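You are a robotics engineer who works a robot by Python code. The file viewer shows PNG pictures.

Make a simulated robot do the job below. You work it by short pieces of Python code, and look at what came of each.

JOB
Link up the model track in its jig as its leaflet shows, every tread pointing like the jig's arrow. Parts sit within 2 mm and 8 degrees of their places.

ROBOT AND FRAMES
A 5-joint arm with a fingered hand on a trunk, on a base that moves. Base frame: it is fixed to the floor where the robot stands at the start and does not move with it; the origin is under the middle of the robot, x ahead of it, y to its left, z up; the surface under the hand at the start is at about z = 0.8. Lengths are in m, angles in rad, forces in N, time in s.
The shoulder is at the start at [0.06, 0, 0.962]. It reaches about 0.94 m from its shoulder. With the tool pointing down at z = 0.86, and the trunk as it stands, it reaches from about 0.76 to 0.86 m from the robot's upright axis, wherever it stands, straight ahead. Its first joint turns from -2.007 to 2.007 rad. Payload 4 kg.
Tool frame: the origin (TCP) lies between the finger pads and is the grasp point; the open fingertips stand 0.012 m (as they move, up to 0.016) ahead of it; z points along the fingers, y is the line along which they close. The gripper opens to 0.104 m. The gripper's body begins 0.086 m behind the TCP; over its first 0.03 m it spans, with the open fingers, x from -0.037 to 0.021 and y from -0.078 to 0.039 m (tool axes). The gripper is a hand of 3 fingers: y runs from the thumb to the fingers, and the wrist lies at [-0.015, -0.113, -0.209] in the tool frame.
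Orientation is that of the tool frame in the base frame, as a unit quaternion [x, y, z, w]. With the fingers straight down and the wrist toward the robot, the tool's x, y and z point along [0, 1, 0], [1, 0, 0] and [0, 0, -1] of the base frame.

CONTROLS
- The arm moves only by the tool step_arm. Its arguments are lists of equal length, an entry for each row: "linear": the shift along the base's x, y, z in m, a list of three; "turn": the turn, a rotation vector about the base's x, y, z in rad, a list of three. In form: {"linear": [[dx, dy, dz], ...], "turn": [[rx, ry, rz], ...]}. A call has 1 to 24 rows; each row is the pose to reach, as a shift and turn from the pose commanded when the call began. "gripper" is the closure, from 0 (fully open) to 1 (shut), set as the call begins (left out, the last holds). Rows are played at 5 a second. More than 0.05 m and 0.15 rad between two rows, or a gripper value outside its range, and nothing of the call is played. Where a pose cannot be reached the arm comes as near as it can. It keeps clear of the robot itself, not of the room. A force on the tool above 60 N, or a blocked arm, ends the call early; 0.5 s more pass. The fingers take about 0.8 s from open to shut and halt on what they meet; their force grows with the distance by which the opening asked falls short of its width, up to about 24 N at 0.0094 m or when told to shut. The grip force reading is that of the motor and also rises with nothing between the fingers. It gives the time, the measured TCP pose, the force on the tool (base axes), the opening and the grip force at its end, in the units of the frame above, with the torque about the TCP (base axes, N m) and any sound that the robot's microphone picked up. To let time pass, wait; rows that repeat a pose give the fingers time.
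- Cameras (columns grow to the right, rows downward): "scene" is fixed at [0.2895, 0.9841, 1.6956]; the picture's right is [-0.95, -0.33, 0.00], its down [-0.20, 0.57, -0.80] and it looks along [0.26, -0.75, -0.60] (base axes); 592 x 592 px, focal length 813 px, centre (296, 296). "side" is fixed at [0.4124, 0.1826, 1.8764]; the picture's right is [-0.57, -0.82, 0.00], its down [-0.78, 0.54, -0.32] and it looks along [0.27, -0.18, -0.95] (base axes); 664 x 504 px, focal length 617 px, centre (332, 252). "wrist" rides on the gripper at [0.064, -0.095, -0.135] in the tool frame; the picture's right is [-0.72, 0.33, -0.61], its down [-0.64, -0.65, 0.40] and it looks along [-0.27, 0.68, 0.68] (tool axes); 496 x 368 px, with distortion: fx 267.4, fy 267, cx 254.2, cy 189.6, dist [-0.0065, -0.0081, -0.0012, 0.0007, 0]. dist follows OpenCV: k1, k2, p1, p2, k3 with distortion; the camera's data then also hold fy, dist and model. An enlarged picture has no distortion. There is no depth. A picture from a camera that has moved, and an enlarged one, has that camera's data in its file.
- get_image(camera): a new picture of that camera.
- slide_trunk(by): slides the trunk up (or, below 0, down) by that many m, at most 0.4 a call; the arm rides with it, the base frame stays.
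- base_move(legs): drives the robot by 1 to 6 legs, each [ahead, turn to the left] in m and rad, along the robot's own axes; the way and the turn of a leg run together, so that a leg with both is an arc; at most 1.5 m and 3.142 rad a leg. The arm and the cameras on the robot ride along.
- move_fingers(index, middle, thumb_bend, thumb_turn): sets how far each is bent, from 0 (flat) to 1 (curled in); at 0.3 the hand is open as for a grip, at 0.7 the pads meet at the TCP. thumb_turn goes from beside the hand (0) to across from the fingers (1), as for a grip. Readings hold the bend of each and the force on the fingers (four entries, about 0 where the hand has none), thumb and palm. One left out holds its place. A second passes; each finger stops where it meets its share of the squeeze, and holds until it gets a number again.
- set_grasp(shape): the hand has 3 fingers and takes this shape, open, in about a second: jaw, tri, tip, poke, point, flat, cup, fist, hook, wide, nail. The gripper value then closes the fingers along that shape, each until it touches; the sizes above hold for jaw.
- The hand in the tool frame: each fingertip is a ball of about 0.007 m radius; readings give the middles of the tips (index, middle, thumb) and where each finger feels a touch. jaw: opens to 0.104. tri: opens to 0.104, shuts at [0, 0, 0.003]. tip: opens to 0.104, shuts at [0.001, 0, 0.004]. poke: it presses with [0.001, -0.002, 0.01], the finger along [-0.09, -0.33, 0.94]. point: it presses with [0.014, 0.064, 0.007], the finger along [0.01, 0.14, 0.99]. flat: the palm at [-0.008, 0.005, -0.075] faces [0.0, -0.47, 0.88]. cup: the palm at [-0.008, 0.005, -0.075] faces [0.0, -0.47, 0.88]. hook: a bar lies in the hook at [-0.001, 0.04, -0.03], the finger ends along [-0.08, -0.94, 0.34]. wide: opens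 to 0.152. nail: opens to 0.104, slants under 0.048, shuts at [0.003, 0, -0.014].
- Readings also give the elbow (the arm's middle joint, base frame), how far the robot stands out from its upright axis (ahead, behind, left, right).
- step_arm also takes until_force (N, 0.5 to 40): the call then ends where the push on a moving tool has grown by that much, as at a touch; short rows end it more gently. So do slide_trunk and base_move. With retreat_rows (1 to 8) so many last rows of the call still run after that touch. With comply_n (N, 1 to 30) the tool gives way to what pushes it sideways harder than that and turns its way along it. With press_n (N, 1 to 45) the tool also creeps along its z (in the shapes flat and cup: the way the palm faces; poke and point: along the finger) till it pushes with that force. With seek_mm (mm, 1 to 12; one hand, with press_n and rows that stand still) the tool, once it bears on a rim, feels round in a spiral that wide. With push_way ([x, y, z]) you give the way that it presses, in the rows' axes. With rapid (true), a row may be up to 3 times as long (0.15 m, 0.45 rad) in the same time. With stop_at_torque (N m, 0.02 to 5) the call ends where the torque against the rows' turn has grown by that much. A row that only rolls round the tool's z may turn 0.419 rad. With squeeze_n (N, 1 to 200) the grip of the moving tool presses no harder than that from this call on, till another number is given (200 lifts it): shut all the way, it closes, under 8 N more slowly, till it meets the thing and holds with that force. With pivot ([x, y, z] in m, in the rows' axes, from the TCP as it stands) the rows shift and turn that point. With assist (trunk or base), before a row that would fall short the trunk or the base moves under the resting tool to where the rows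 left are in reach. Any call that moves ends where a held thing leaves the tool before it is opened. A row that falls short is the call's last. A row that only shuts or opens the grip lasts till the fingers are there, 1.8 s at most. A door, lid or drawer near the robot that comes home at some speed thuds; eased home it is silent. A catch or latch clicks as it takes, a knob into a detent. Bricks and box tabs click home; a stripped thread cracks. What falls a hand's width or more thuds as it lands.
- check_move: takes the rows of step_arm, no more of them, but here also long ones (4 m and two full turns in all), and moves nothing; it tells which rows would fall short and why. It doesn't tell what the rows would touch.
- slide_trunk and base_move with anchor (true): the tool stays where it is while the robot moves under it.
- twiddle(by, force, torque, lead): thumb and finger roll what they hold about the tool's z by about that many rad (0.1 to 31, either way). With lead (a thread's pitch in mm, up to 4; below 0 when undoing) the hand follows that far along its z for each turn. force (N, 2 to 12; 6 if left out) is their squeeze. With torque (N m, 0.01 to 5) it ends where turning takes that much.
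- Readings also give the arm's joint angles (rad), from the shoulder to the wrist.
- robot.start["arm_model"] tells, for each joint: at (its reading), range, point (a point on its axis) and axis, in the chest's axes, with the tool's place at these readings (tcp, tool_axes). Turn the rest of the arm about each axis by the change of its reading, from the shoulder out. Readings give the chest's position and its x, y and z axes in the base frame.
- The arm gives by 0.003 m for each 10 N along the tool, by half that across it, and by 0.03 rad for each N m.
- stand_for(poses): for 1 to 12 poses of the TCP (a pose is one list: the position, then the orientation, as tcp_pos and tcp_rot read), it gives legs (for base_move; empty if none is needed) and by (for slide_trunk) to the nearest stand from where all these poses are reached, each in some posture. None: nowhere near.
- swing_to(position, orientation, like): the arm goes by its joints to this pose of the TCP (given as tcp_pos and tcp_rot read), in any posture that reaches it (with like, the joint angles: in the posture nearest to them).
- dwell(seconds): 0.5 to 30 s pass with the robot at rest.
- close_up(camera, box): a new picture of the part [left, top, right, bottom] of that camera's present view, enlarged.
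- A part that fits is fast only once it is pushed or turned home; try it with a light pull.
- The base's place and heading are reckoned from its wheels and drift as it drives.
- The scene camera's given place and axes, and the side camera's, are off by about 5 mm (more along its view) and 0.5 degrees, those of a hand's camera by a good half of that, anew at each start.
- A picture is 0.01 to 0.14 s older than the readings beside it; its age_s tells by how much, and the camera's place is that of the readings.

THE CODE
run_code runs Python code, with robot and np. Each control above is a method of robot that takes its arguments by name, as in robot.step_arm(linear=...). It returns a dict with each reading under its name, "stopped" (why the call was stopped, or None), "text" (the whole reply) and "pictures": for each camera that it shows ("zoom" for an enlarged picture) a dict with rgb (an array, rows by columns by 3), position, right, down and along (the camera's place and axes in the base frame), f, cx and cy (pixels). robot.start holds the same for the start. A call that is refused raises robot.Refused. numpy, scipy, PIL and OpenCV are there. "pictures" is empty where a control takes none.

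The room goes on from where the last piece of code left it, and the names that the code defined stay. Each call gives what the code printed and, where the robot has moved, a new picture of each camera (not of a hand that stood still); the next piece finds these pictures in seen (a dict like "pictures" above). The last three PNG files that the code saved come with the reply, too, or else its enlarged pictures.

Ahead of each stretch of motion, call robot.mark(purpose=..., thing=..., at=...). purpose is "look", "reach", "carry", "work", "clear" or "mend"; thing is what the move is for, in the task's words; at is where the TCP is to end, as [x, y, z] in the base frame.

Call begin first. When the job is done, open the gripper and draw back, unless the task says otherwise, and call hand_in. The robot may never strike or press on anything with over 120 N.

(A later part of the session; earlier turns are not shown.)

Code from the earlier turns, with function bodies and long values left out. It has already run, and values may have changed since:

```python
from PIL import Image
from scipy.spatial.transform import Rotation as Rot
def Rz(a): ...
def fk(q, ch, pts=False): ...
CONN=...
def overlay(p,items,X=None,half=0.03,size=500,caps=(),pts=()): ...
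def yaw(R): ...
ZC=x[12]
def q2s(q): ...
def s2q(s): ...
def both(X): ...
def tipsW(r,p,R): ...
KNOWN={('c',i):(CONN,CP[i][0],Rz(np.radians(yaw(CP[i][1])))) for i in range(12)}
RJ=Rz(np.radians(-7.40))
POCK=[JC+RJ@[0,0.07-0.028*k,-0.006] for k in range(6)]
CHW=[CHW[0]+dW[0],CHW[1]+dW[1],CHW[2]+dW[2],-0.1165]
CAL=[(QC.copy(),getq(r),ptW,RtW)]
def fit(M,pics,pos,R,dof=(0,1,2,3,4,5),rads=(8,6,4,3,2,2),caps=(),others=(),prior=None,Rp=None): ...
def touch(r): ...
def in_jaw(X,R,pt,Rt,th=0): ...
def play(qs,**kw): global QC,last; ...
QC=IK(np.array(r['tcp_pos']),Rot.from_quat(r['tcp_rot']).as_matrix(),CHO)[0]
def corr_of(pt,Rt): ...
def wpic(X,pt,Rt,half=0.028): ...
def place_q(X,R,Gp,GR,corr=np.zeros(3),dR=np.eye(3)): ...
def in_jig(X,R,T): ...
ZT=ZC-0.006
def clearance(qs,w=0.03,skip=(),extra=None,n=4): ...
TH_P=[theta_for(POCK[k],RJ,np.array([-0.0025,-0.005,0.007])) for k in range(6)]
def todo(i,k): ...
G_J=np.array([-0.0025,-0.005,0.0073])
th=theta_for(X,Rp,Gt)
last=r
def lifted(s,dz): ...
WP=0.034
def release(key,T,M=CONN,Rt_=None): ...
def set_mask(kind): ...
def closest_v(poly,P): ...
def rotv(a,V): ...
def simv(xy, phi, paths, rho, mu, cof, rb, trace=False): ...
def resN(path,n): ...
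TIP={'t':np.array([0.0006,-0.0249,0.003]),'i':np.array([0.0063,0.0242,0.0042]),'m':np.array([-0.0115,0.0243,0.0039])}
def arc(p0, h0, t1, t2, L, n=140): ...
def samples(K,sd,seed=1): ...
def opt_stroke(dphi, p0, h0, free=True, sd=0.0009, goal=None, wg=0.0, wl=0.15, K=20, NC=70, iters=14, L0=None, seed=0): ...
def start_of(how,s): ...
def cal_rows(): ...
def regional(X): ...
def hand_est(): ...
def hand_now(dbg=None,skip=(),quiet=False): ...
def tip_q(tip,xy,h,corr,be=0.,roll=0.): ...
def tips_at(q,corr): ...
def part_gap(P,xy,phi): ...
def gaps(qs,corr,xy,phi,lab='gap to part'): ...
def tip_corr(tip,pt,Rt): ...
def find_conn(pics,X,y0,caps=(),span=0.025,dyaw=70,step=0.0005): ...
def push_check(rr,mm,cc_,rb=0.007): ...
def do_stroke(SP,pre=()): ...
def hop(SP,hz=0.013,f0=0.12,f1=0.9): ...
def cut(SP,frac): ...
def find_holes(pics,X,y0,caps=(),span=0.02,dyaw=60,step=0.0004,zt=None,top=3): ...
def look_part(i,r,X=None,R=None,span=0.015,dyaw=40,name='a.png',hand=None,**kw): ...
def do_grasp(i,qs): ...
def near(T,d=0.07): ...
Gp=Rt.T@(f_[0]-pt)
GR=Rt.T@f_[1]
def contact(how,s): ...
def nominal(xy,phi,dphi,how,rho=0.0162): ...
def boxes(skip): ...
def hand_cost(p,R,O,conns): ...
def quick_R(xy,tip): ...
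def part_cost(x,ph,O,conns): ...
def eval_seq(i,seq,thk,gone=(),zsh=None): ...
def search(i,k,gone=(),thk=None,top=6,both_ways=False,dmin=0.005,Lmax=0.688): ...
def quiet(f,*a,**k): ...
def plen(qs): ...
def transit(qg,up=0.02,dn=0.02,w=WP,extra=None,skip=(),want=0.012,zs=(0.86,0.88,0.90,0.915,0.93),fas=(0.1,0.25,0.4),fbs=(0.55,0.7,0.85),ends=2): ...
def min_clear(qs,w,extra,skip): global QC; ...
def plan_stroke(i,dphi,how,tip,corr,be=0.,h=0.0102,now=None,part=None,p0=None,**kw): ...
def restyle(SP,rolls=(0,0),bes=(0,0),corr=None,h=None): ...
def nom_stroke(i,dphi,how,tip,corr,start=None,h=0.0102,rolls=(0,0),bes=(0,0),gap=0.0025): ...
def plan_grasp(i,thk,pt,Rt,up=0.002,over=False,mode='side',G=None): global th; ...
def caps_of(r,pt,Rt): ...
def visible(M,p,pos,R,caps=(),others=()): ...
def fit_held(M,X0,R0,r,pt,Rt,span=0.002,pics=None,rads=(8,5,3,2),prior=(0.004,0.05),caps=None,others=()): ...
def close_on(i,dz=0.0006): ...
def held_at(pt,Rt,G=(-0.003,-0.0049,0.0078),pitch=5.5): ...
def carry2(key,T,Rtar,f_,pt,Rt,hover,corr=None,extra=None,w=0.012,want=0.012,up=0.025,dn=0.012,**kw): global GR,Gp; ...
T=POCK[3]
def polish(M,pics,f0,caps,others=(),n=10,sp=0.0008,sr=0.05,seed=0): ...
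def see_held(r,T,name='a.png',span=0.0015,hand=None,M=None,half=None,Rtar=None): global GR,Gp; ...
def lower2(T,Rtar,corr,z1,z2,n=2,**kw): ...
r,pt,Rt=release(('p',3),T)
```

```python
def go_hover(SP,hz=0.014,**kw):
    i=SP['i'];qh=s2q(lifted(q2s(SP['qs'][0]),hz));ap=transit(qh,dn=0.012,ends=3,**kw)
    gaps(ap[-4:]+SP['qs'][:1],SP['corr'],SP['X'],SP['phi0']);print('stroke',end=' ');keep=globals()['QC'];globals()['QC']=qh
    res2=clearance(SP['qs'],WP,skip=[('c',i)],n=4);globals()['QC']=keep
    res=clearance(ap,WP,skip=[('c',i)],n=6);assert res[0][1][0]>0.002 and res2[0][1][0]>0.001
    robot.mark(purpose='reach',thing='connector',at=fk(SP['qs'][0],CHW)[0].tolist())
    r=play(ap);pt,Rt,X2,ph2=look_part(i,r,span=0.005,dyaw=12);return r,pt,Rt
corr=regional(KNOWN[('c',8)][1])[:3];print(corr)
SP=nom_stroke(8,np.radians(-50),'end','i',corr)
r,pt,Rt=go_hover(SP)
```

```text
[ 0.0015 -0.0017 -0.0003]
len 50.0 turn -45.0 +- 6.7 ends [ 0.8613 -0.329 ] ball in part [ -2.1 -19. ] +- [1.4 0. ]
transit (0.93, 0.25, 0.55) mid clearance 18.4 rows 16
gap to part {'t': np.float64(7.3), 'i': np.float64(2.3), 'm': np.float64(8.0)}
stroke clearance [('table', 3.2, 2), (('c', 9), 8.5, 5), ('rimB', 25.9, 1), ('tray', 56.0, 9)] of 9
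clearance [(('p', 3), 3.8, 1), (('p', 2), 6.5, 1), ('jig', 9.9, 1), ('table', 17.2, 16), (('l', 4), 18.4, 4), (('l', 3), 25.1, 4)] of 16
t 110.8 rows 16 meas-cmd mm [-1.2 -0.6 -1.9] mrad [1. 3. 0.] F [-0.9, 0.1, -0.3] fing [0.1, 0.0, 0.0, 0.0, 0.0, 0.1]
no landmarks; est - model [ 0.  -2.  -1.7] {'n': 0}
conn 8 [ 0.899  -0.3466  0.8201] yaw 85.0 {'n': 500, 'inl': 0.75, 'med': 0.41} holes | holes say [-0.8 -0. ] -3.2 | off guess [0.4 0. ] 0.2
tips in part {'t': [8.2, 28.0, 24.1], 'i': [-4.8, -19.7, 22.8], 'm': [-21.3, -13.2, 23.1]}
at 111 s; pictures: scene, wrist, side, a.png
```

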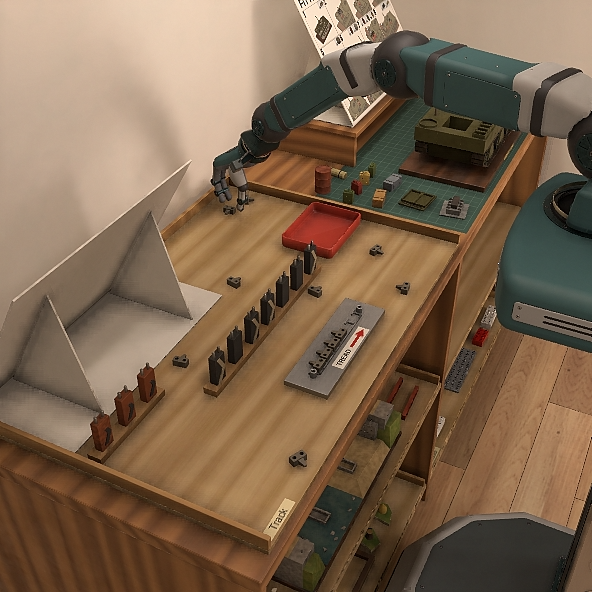

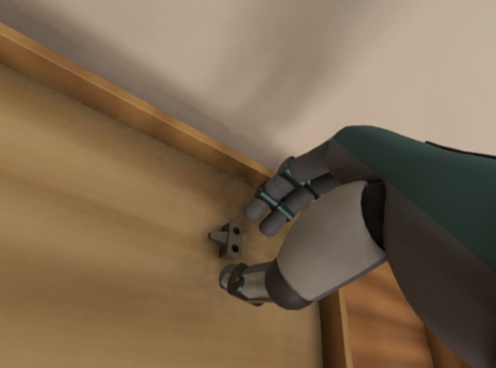

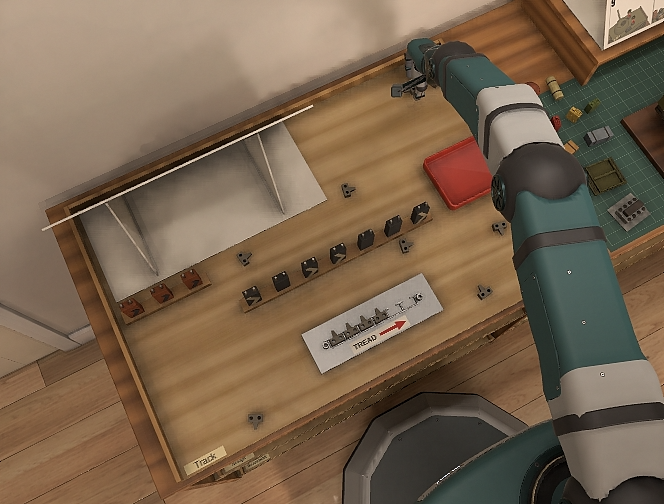

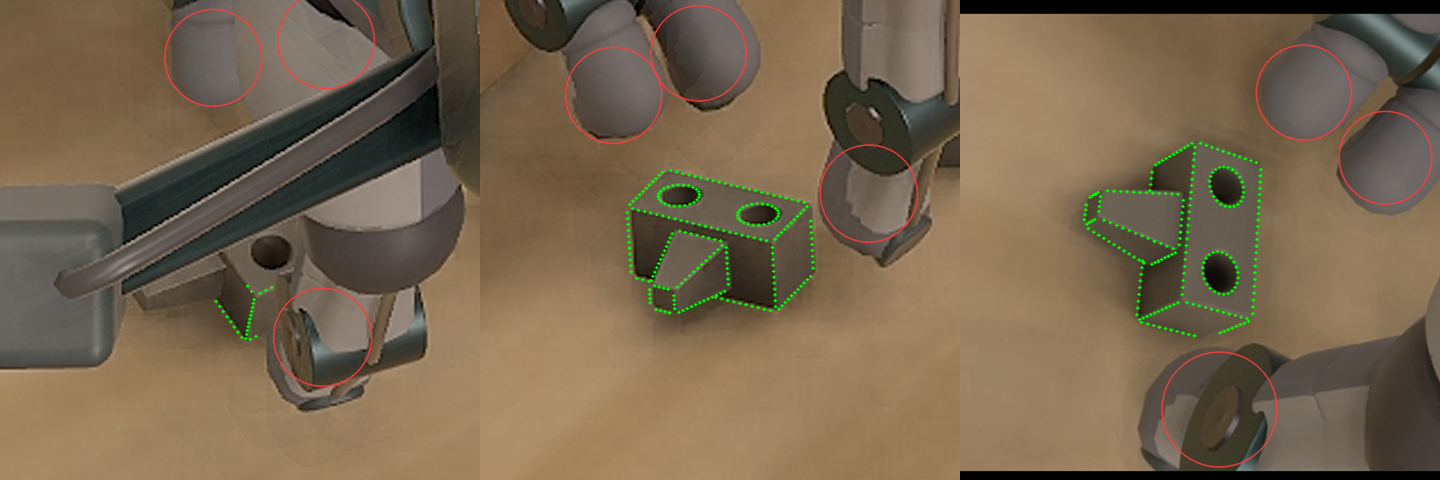

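```python
def contact(how,s):
    c,n={'front':((-6,-10.3),(1,0)),'horn':((16.3,-2.35),(-0.183,0.983)),'end':((-4.8,12),(0,-1)),'back':((6,11),(-1,0))}[how]
    return np.array([c[0],s*c[1]])/1000,np.array([n[0],s*n[1]],float)
def dip_stroke(i,d,how,tip,pt,Rt,**kw):
    c=(tip_corr(tip,pt,Rt)*2+regional(pt)[:3])/3
    SP=nom_stroke(i,np.radians(d),how,tip,c,**kw);pre=[s2q(lifted(q2s(SP['qs'][0]),0.006)),SP['qs'][0]]
    res=clearance(pre+SP['qs'][1:],WP,skip=[('c',i)]);assert res[0][1][0]>0.001
    return do_stroke(SP,pre)
def cont_stroke(i,d,how,tip,pt,Rt,**kw):
    c=(tip_corr(tip,pt,Rt)*2+regional(pt)[:3])/3
    SP=nom_stroke(i,np.radians(d),how,tip,c,start=pt+Rt@TIP[tip],**kw)
    res=clearance(SP['qs'][1:],WP,skip=[('c',i)]);assert res[0][1][0]>0.001
    return do_stroke(SP)
r,pt,Rt=dip_stroke(8,-28,'end','i',pt,Rt,gap=0.003,h=0.0104);todo(8,4)
```

```text
len 28.2 turn -26.1 +- 5.6 ends [ 0.8789 -0.3409] ball in part [ -4.1 -18.5] +- [2.2 2.3]
clearance [('table', 4.4, 3), (('c', 9), 8.2, 7), ('rimB', 24.3, 2), ('wall', 59.2, 2)] of 7
t 112.6 rows 7 meas-cmd mm [-0.4 -0.6 -0.1] mrad [-1.  2.  1.] F [1.2, 0.0, -0.3] fing [0.0, 0.0, 0.0, 0.0, 0.0, 0.0]
no landmarks; est - model [ 0.6 -1.7 -0.6] {'n': 0}
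conn 8 [ 0.8769 -0.3417  0.8201] yaw 59.0 {'n': 570, 'inl': 0.76, 'med': 0.47} holes | holes say [-0.4  0.4] 0.8 | off guess [-2.  -0.8] 0.2
tips in part {'t': [-10.9, 28.9, 12.4], 'i': [-2.4, -19.8, 11.1], 'm': [-20.2, -20.9, 11.4]}
turned -26.0 of -26.1 tip off plan [0.1 0.2 0.7]
left to turn -86.4
at 113 s; pictures: scene, wrist, side, a.png
```

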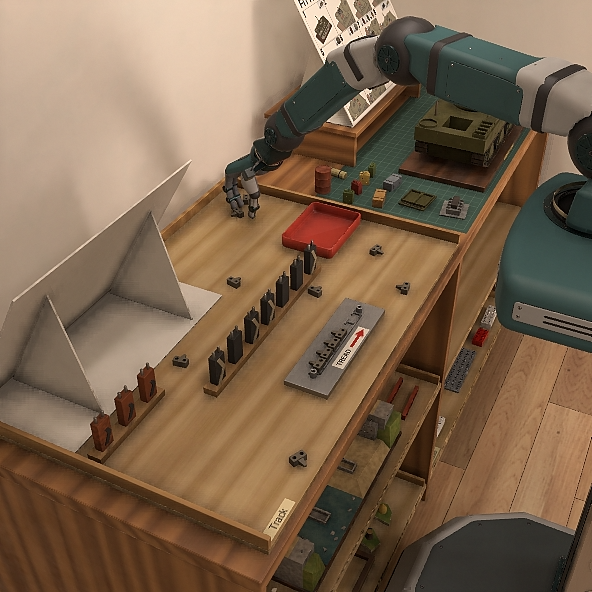

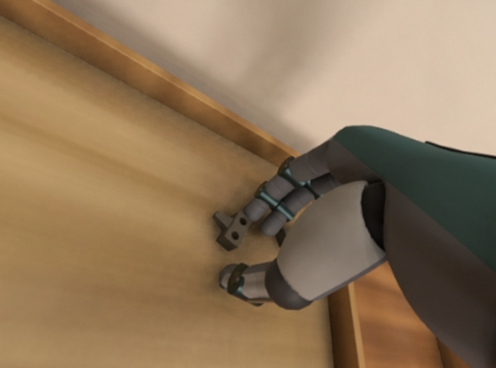

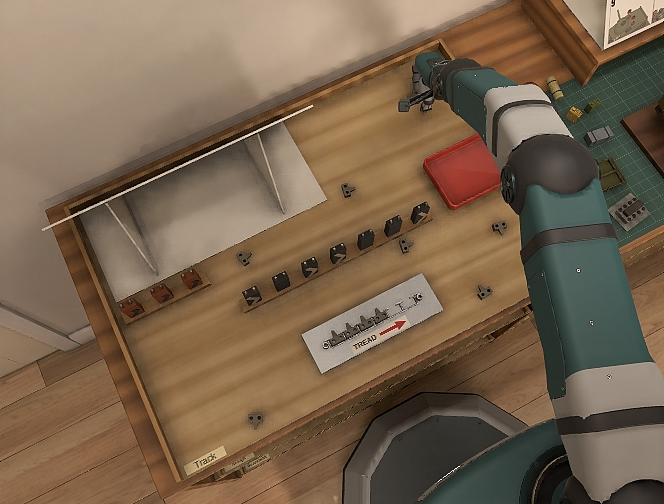

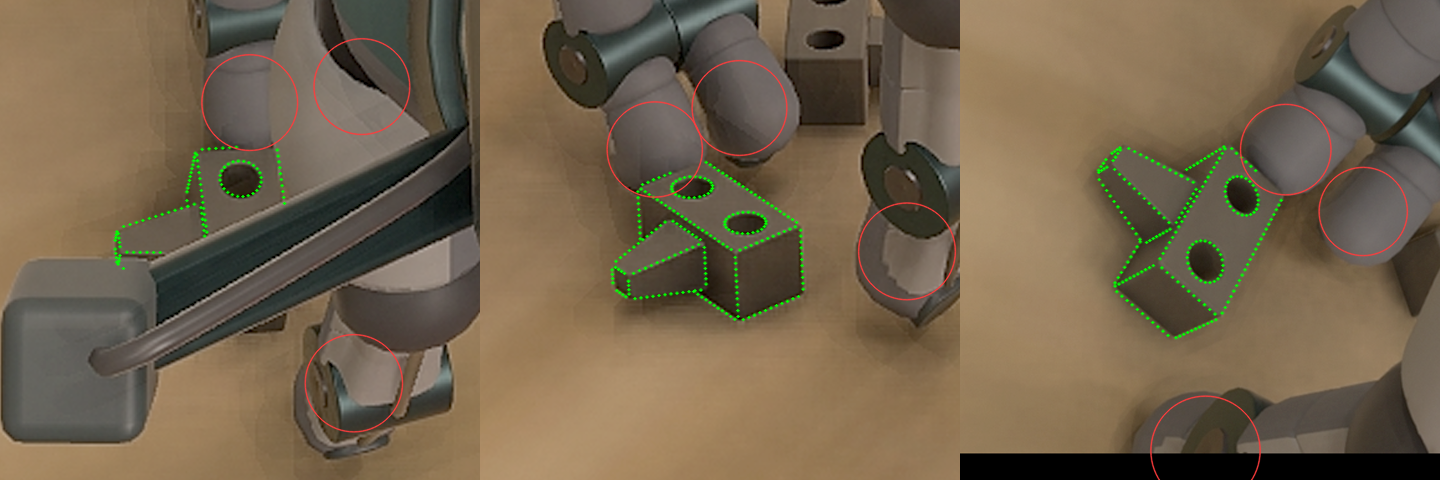

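```python
r,pt,Rt=cont_stroke(8,-28,'end','i',pt,Rt,h=0.0100);d=todo(8,4)
c=(tip_corr('t',pt,Rt)*2+regional(pt)[:3])/3
SP=nom_stroke(8,d,'front','t',c)
print(eval_seq(8,[('front','t',d)],TH_P[4]))
```

```text
len 27.1 turn -26.6 +- 3.2 ends [ 0.8605 -0.3279] ball in part [ -3.5 -19. ] +- [1. 0.]
clearance [('table', 3.3, 2), (('c', 9), 8.1, 1), ('tray', 53.3, 4), ('rimB', 53.8, 1)] of 4
t 113.6 rows 4 meas-cmd mm [0.6 1.  0. ] mrad [ 2. -3. -3.] F [-0.3, 0.0, 0.9] fing [0.0, 0.0, 0.0, 0.0, 0.0, 0.0]
no landmarks; est - model [ 1.2 -0.6 -0.3] {'n': 0}
conn 8 [ 0.8591 -0.3281  0.8201] yaw 31.3 {'n': 526, 'inl': 0.6, 'med': 0.57} plan | holes say [-0.1  0.2] -0.8 | off guess [-1.5 -0.2] -1.2
tips in part {'t': [-30.7, 20.6, 11.5], 'i': [-0.8, -18.8, 10.3], 'm': [-16.1, -27.9, 10.6]}
turned -27.8 of -26.6 tip off plan [0.3 1.2 0.3]
left to turn -58.3
len 41.7 turn -57.9 +- 3.5 ends [ 0.8844 -0.3244] ball in part [-13.   9.] +- [0.  1.9]
((np.float64(0.011016818423927616), 'self0'), np.float64(0.66925450595042), np.float64(0.05105569898104598), array([ 0.8838, -0.3257]), np.float64(-0.47150999999518906))
at 114 s; pictures: scene, wrist, side, a.png
```

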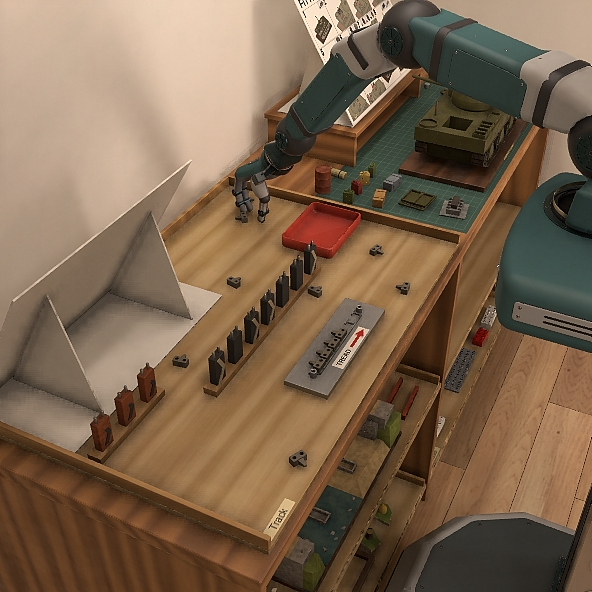

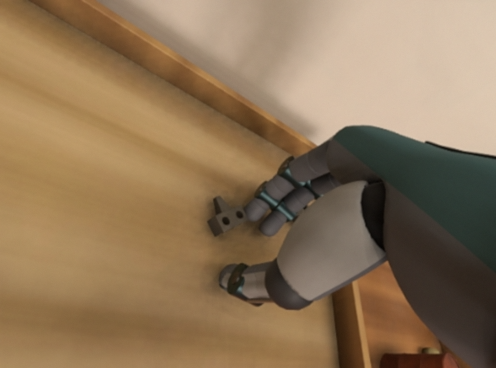

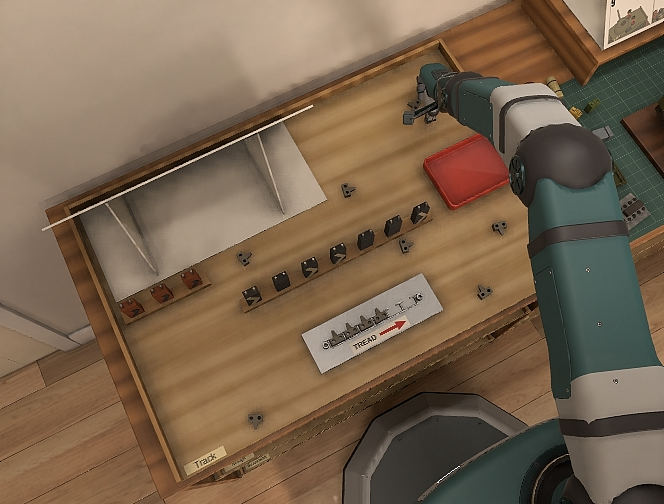

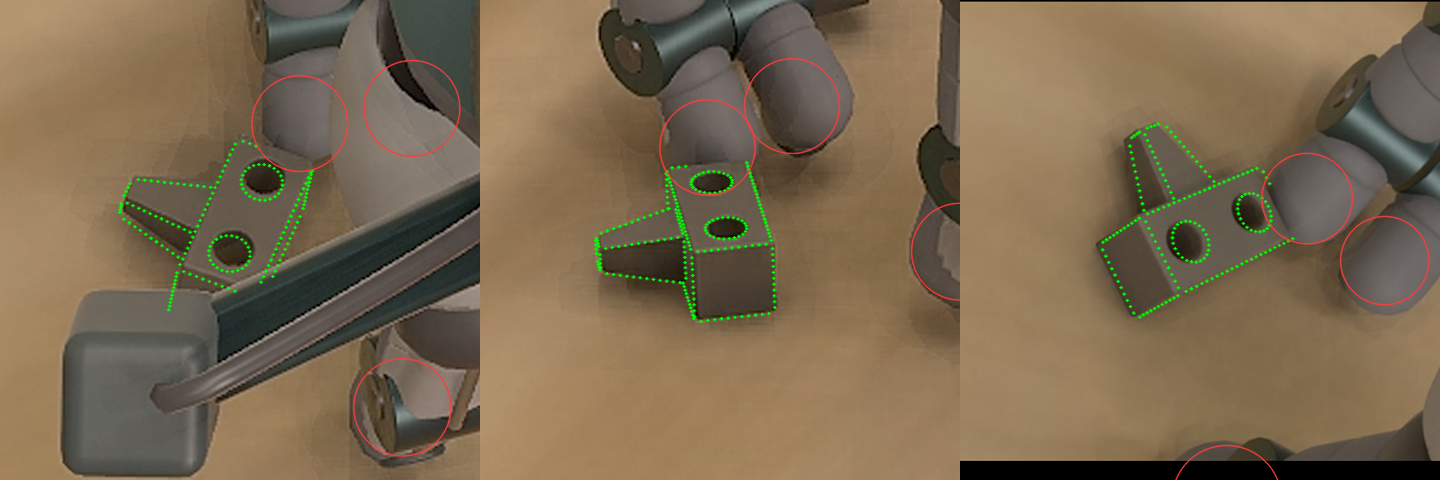

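```python
SP=nom_stroke(8,np.radians(-59),'front','t',c,h=0.0104)
pre=[(QC+SP['qs'][0])/2,SP['qs'][0]]
g=gaps(pre,c,SP['X'],SP['phi0']);res=clearance(pre+SP['qs'][1:],WP,skip=[('c',8)]);assert res[0][1][0]>0.001 and min(g.values())>0.001
r,pt,Rt=do_stroke(SP,pre);d=todo(8,4)
```

```text
len 42.2 turn -58.6 +- 3.5 ends [ 0.8847 -0.3246] ball in part [-13.   9.] +- [0.1 2. ]
gap to part {'t': np.float64(2.3), 'i': np.float64(6.5), 'm': np.float64(15.5)}
clearance [('table', 2.4, 9), (('c', 9), 16.7, 2), ('rimB', 24.0, 9), ('tray', 57.2, 1)] of 9
t 115.9 rows 9 meas-cmd mm [ 1.2 -0.9 -0.4] mrad [ 2.  1. -5.] F [0.6, 0.3, -0.3] fing [0.0, 0.0, 0.0, 0.1, 0.0, 0.0]
no landmarks; est - model [ 2.  -1.4  0.6] {'n': 0}
conn 8 [ 0.8873 -0.3222  0.8201] yaw -22.8 {'n': 219, 'inl': 0.74, 'med': 0.38} shape | holes say [-1.4 12.4] 44.5 | off guess [2.6 2.4] 4.5
tips in part {'t': [-12.8, 6.9, 11.5], 'i': [36.5, 10.7, 10.3], 'm': [35.9, -7.1, 10.5]}
turned -54.1 of -58.6 tip off plan [ 0.8 -0.3  1.1]
left to turn -2.8
at 116 s; pictures: scene, wrist, side, a.png
```

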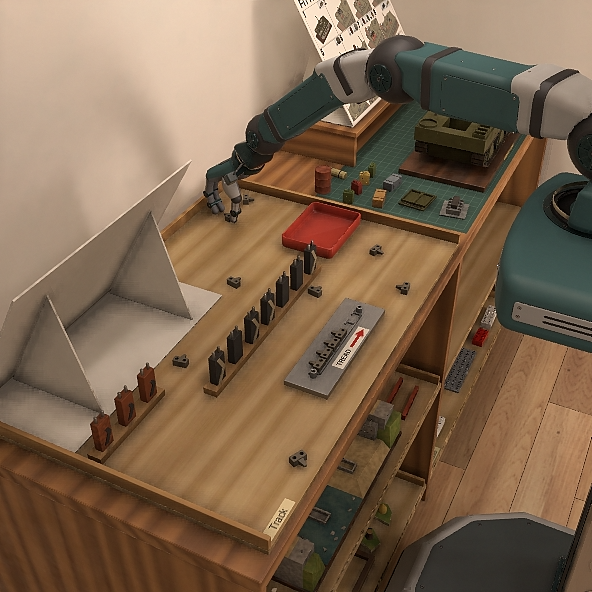

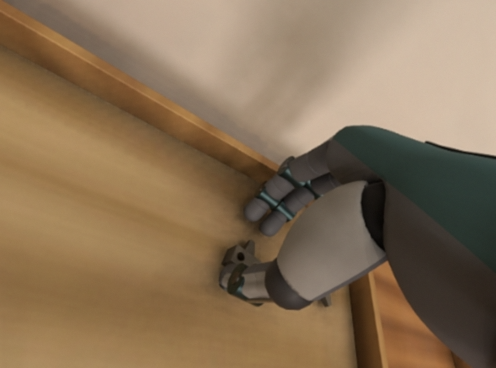

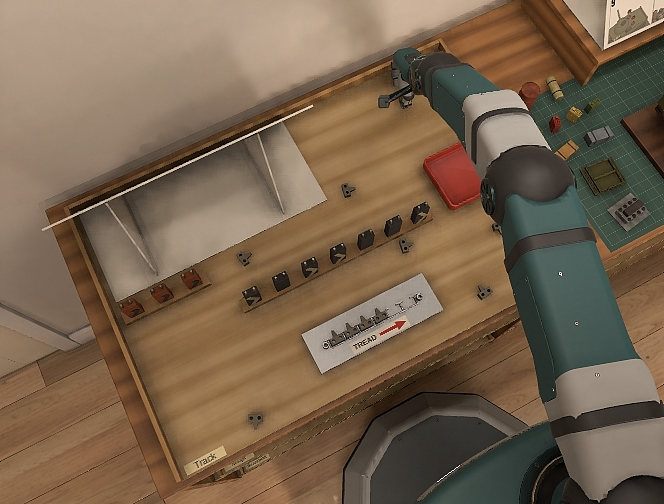

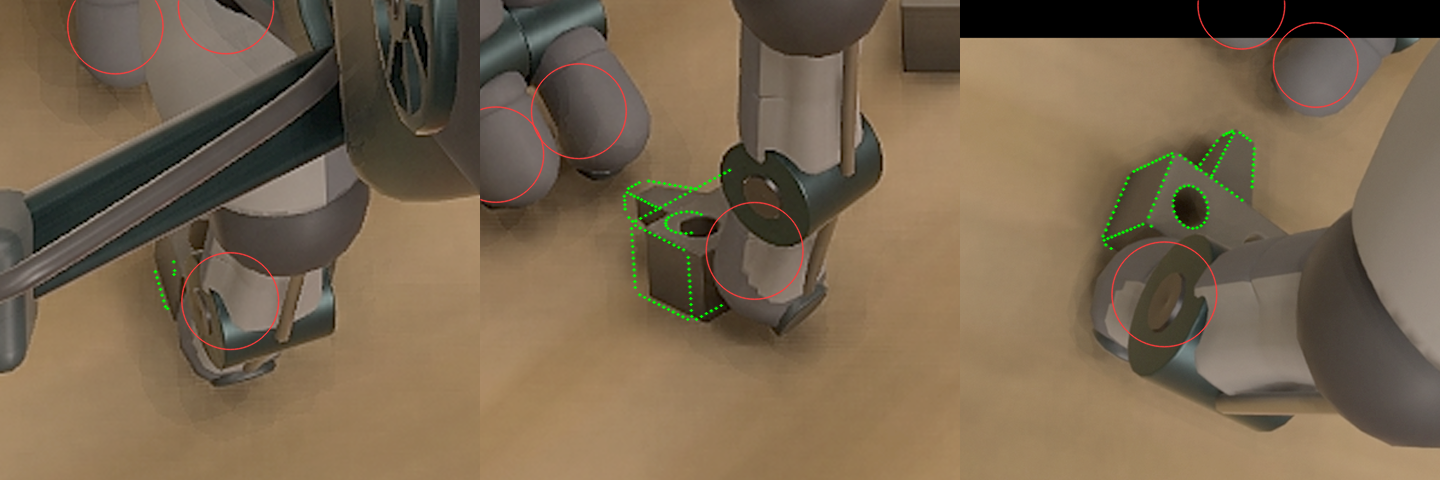

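```python
SC=lambda f:f[2]['inl']*f[2]['n']/(0.15+f[2]['med'])
def shift_pic(p,d): return dict(p,position=p['position']+d)
HAND_OK=[True]
_hn=hand_now
def hand_now(dbg=None,skip=()):
    n0=len(CAL);o=_hn(dbg,skip);HAND_OK[0]=len(CAL)>n0;return o
def look_part(i,r,X=None,R=None,span=0.015,dyaw=40,name='a.png',hand=None,**kw):
    pt,Rt=hand or hand_now(skip=[('c',i)]);X=KNOWN[('c',i)][1] if X is None else X;R=KNOWN[('c',i)][2] if R is None else R;X=np.array([X[0],X[1],ZC])
    caps=caps_of(r,pt,Rt);pics=both(X)+[wpic(X,pt,Rt,half=0.034)];Xh,yh,sc_=find_holes(pics,X,yaw(R),caps,span=span,dyaw=dyaw)
    cands=[('holes',Xh,yh),('plan',X,yaw(R)),('shape',)+find_conn(pics,X,yaw(R),caps,span=span,dyaw=dyaw)];best=None
    for nm,Xg,yg in cands:
        for rads in ((4,3,2),(10,6,3,2)):
            f_=fit(CONN,pics,Xg,Rz(np.radians(yg)),(0,1,5),rads,caps=caps)
            if best is None or SC(f_)>best[0]: best=(SC(f_),f_,nm)
    f_=best[1]
    if not HAND_OK[0] or f_[2]['inl']<0.75:
        offs=[np.array([a,b,0])*0.0018 for a in (-1,0,1) for b in (-1,0,1)]
        try:
            ff=max([fit(CONN,pics[:2],f_[0]+o,f_[1],(0,1,5),(5,3,2),caps=caps) for o in offs],key=SC)
            fw=max([fit(CONN,pics[2:],f_[0]+o,f_[1],(0,1,2,5),(5,3,2),caps=caps,prior=(0.003,0.2)) for o in offs[::2]],key=SC);d=ff[0]-fw[0]
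            print('fixed cams',ff[2],round(yaw(ff[1]),1),'wrist',fw[2],round(yaw(fw[1]),1),'hand shift',(d*1000).round(1))
            if ff[2]['inl']>0.75 and ff[2]['n']>50 and fw[2]['inl']>0.75 and fw[2]['n']>50 and np.linalg.norm(d)<0.005:
                pt=pt+d;pics[2]=shift_pic(pics[2],d);caps=caps_of(r,pt,Rt);f_=fit(CONN,pics,ff[0],ff[1],(0,1,5),(3,2),caps=caps)
        except Exception as e: print('split fit failed',e)
    X2,ph2=f_[0],np.radians(yaw(f_[1]));KNOWN[('c',i)]=(CONN,X2,f_[1])
    print('conn',i,X2.round(4),'yaw',round(yaw(f_[1]),1),f_[2],best[2],'| off guess',((X2-X)[:2]*1000).round(1),round(yaw(f_[1]@R.T),1),'corr',(corr_of(pt,Rt)*1000).round(1))
    if name: Image.fromarray(np.hstack([overlay(p,[(CONN,X2,f_[1])],half=0.035,size=480,caps=caps,pts=[(t,0.007) for t in tipsW(r,pt,Rt)]) for p in pics])).save(name)
    print('tips in part',{k:(Rz(-ph2)@(pt+Rt@v-[X2[0],X2[1],ZT])*1000).round(1).tolist() for k,v in TIP.items()});return pt,Rt,X2,ph2
pt,Rt,X2,ph2=look_part(8,r,span=0.006,dyaw=15)
```

```text
no landmarks; est - model [ 2.  -1.4  0.6] {'n': 0}
fixed cams {'n': 106, 'inl': 0.94, 'med': 0.25} -22.0 wrist {'n': 118, 'inl': 0.99, 'med': 0.19} -22.9 hand shift [-2.3  0.4  0. ]
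conn 8 [ 0.885  -0.3218  0.8201] yaw -22.7 {'n': 240, 'inl': 0.96, 'med': 0.27} plan | off guess [-2.3  0.4] 0.1 corr [-0.3 -1.1  0.7]
tips in part {'t': [-12.8, 6.9, 11.6], 'i': [36.5, 10.5, 10.3], 'm': [35.8, -7.3, 10.6]}
at 116 s; pictures: a.png
```

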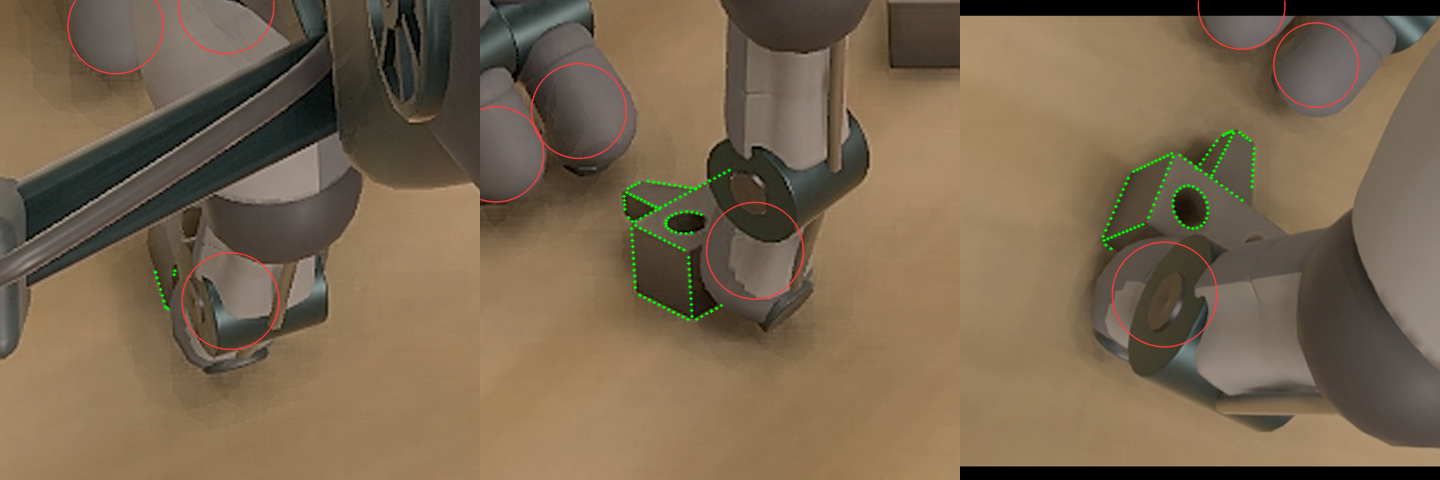

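```python
def close_on(i,dz=0.0003):
    q=s2q(lifted(q2s(QC),dz));r=play([q,q.copy()],gripper=1.0);touch(r);print(r['grip_width'],r['grasp_force'])
    global Gp,GR
    pt,Rt=hand_now(skip=[('c',i)]);X0,R0,_=held_at(pt,Rt);wp=wpic(X0,pt,Rt);caps=caps_of(r,pt,Rt)
    f_,_=fit_held(CONN,X0,R0,r,pt,Rt,pics=[wp],span=0.0012,prior=(0.002,0.05));print(f_[2],end=' ');in_jaw(f_[0],f_[1],pt,Rt,th)
    Image.fromarray(np.hstack([overlay(p,[(CONN,f_[0],f_[1])],half=0.025,size=480,caps=caps) for p in both(X0)+[wp]])).save('b.png');return r,pt,Rt,f_
def grasp_close(i,thk,pt,Rt,mode):
    qs,g,res=plan_grasp(i,thk,pt,Rt,mode=mode)
    assert min(g.values())>0.001 and res[0][1][0]>-0.001
    r,pt,Rt=do_grasp(i,qs);Gn=Rt.T@(KNOWN[('c',i)][1]-pt)
    assert abs(Gn[0]-G_J[0])<0.0025 and abs(Gn[2]-G_J[2])<0.0016,Gn
    return close_on(i,dz=float(np.clip(G_J[2]-Gn[2],-0.001,0.001))+0.0002)
r,pt,Rt,f_=grasp_close(8,TH_P[4],pt,Rt,'direct')
```

```text
tilt -0.5 for 0.2 mismatch -2.0
gap after row 1 {'t': np.float64(4.0), 'i': np.float64(5.7), 'm': np.float64(6.4)}
clearance [('table', 1.5, 2), ('rimB', 26.1, 1), (('c', 9), 41.6, 2), ('wall', 61.7, 1)] of 2
t 116.8 rows 2 meas-cmd mm [ 0.8  1.3 -1.1] mrad [-1. -6. -4.] F [0.1, -0.4, -0.6] fing [0.0, 0.1, 0.1, 0.0, 0.0, 0.0]
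no landmarks; est - model [ 1.7 -0.3 -0.5] {'n': 0}
fixed cams {'n': 177, 'inl': 0.93, 'med': 0.28} -23.3 wrist {'n': 147, 'inl': 0.99, 'med': 0.24} -23.2 hand shift [-0.4 -0.5  0. ]
conn 8 [ 0.8862 -0.3223  0.8201] yaw -23.3 {'n': 328, 'inl': 0.95, 'med': 0.27} plan | off guess [ 1.2 -0.4] -0.6 corr [ 1.3 -0.9 -0.4]
tips in part {'t': [-20.7, 4.3, 9.4], 'i': [28.6, 8.7, 8.4], 'm': [28.2, -9.1, 8.8]}
part in jaw [-3.13 -4.15  6.56] yaw,pitch,roll [ 1.5  0.3 -0.2]
t 118.3 rows 2 meas-cmd mm [ 1.5 -0.4  0.8] mrad [-1. -6. -4.] F [0.7, -0.3, 1.4] fing [1.4, 1.0, 0.0, 0.0, 1.0, 0.0]
touch [[0.0008, 0.007, 0.0059], [-0.0062, 0.0066, 0.0059], [-0.0005, -0.0107, 0.0037]]
0.0067 3.1
no landmarks; est - model [ 2.  -1.2  0.9] {'n': 0}
{'n': 80, 'inl': 0.93, 'med': 0.18} part in jaw [-3.09 -5.38  8.78] yaw,pitch,roll [ 0.7  4.1 -0.4]
at 118 s; pictures: scene, wrist, side, a.png, b.png
```

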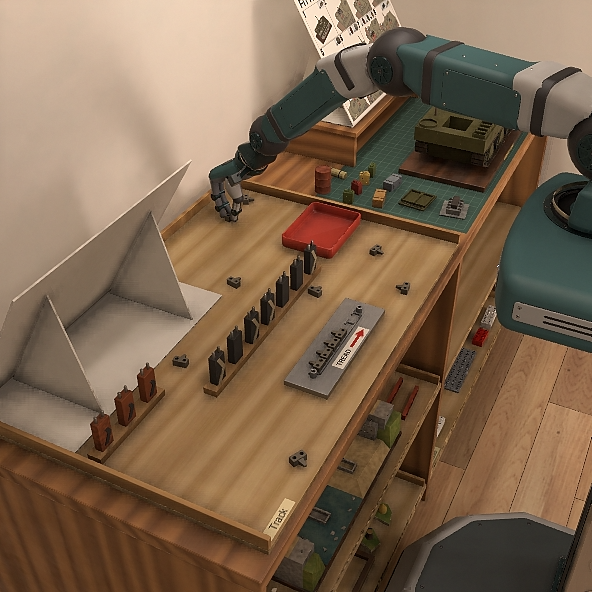

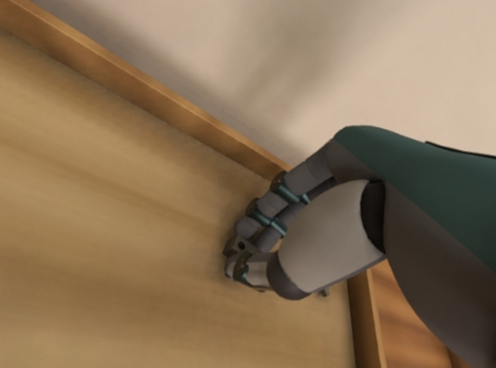

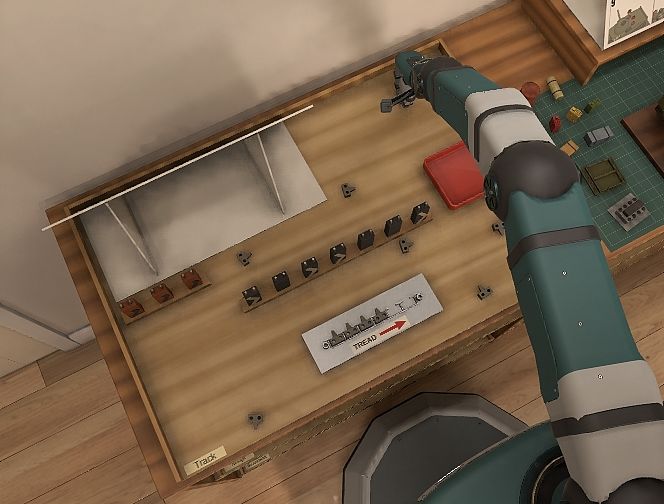

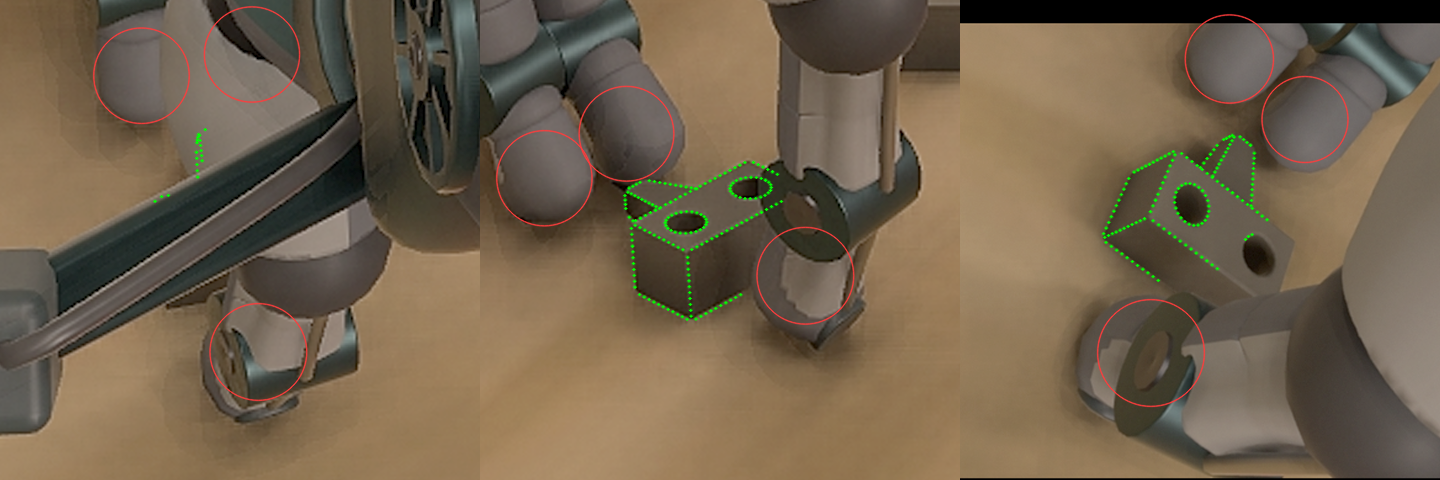

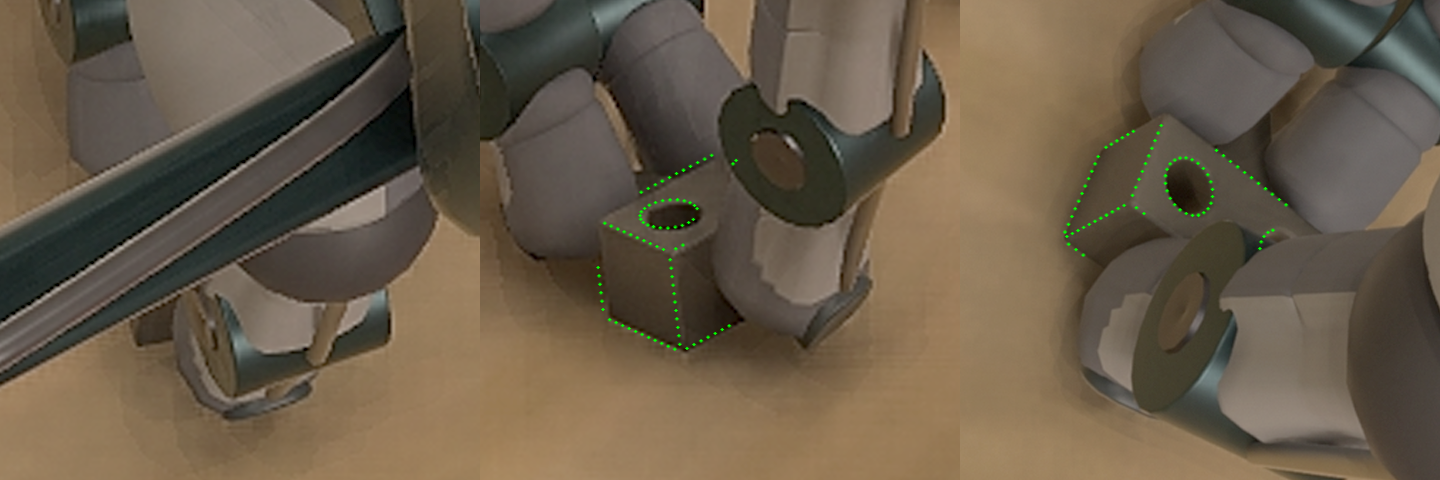

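```python
def firm():
    global last
    if last['grasp_force']<7:
        last=robot.dwell(seconds=0.5);print('grip',last['grasp_force'],last['finger forces'],last['touch'] if 'touch' in last else None)
    return last
r=firm()
T=POCK[4]
qs,res=carry2(('c',8),T,RJ,held_at(pt,Rt,G=(-0.0026,-0.005,0.0072),pitch=4),pt,Rt,0.010,zs=(0.90,0.915,0.93))
if res[0][1][0]>0.001 and r['grasp_force']>7:
    robot.mark(purpose='carry',thing='connector',at=(T+[0.005,0,0.008]).tolist())
    r=play(qs);touch(r);print(r['grip_width'],r['grasp_force'])
    pt,Rt,f_=see_held(r,T)
```

```text
grip 10.0 [6.4, 4.2, 0.0, 0.0, 9.5, 0.0] [[0.0041, 0.0024, 0.0038], [-0.0078, 0.0041, 0.0048], [-0.0003, -0.0102, 0.0023]]
transit (0.93, 0.4, 0.7) mid clearance 17.0 rows 15
clearance [(('p', 3), 3.2, 15), ('table', 6.4, 1), ('jig', 7.5, 15), (('l', 4), 17.0, 10), (('l', 5), 18.6, 10), (('p', 2), 30.1, 15)] of 15
part ypr at place [0.3 0.  0.4] q [ 0.01  1.01  2.5  -1.08 -0.  ]
t 122.3 rows 15 meas-cmd mm [ 1.9 -0.9 -1.8] mrad [ 1. -3. -1.] F [0.6, -1.2, 0.0] fing [5.3, 4.4, 0.0, 0.0, 9.1, 0.1]
touch [[0.0061, 0.003, 0.0033], [-0.0099, 0.0032, 0.004], [-0.0018, -0.0094, 0.0027]]
0.0054 9.8
hand - model mm [ 3.9 -0.3 -1.5] - est [-0.4 -0.3  0.1] mrad [-3. -1. -1.] {'n': 1930.0, 'inl': 0.84, 'med': 0.33, 'used': [('j', 0.05), ('c', 3), ('l', 3), ('p', 3), ('j', 0.1)]}
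{'n': 234, 'inl': 0.81, 'med': 0.28} part in jaw [-2.59 -5.33  7.25] yaw,pitch,roll [-0.   5.4  2.5]
off target (jig axes) mm [ 0.72 -1.03  8.47] ypr [0.2 1.3 2.8]
at 122 s; pictures: scene, wrist, side, a.png
```

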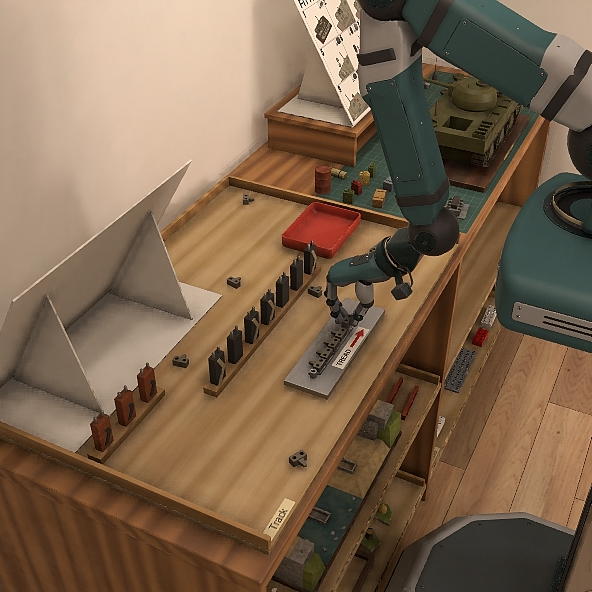

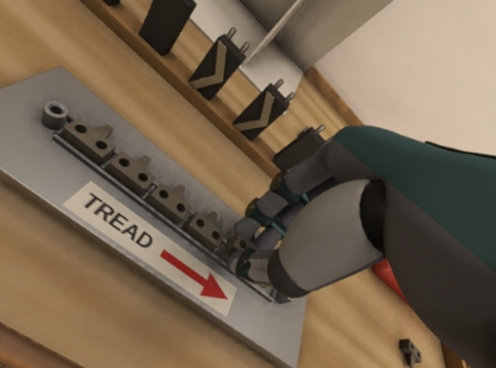

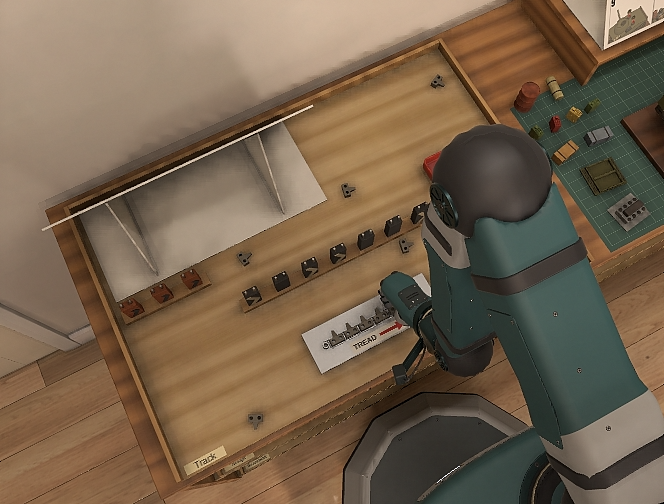

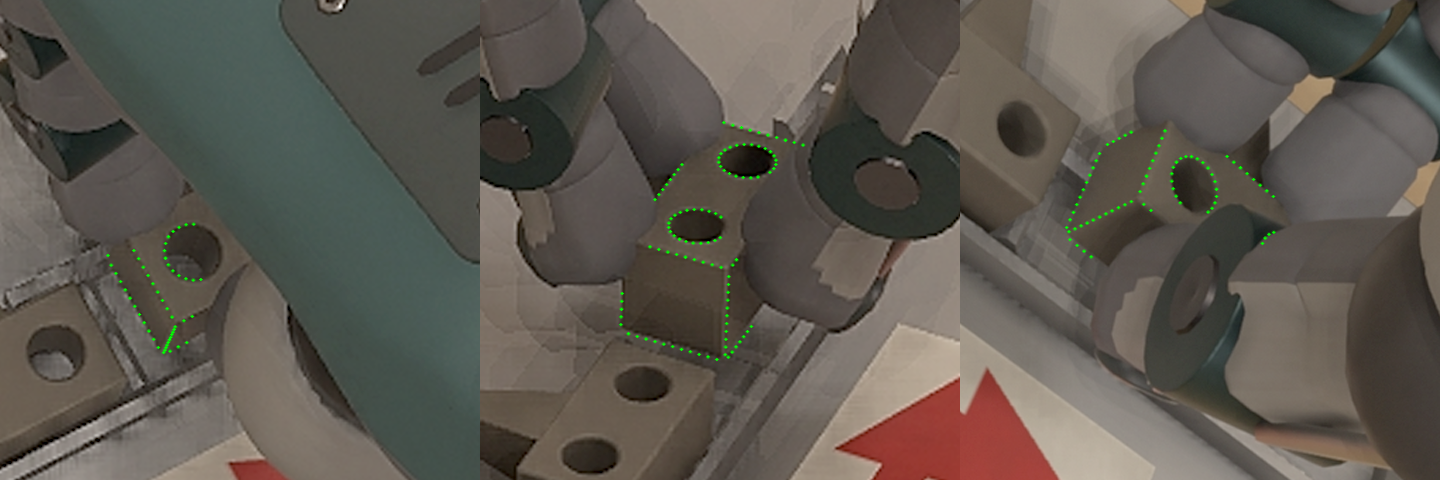

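```python
def seat(key,T,corr,z1=0.006,z2=0.0013):
    robot.mark(purpose='carry',thing='connector',at=(T+[0.005,0,0.008]).tolist())
    r=lower2(T,RJ,corr,z1,z2);pt,Rt,f_=see_held(r,T,name='b.png');d=(f_[0]-T)@RJ
    if abs(d[0])<0.0011 and abs(d[1])<0.0011 and d[2]<0.0028 and f_[2]['inl']>0.65: return release(key,T)
    print('NOT released');return r,pt,Rt
r,pt,Rt=seat(('p',4),T,np.array([0.0032,0.0004,-0.0004]))
```

```text
t 123.3 rows 3 meas-cmd mm [ 1.  -0.7 -0.6] mrad [-1. -1. -4.] F [0.3, -0.5, 0.4] fing [4.1, 5.1, 0.0, 0.0, 7.9, 0.0]
touch [[0.005, 0.003, 0.0032], [-0.0089, 0.0046, 0.005], [-0.0008, -0.0096, 0.0042]]
hand - model mm [ 3.4 -0.1 -0.6] - est [-0.5  0.1 -0.4] mrad [-1.  2. -3.] {'n': 1845.0, 'inl': 0.86, 'med': 0.29, 'used': [('j', 0.05), ('p', 3), ('l', 1), ('j', 0.1), ('l', 3)]}
{'n': 218, 'inl': 0.82, 'med': 0.28} part in jaw [-2.57 -5.42  7.53] yaw,pitch,roll [-1.8  6.   2.1]
off target (jig axes) mm [ 0.22 -0.49  0.78] ypr [-0.4  0.6  1.7]
t 124.5 rows 1 meas-cmd mm [ 1.2 -0.6 -0.7] mrad [-1. -1. -4.] F [0.0, 1.4, 0.2] fing [0.1, 0.0, 0.0, 0.1, 0.0, 0.1]
hand - model mm [ 3.6 -0.  -0.6] - est [0.2 0.1 0.1] mrad [-1.  2. -3.] {'n': 1861.0, 'inl': 0.87, 'med': 0.29, 'used': [('j', 0.05), ('p', 3), ('l', 1), ('j', 0.1), ('l', 3)]}
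{'n': 422, 'inl': 0.84, 'med': 0.3}
off target (jig axes) mm [-0.01 -0.38 -0.19] ypr [ 0.8 -0.3  0. ]
at 125 s; pictures: scene, wrist, side, b.png, a.png
```

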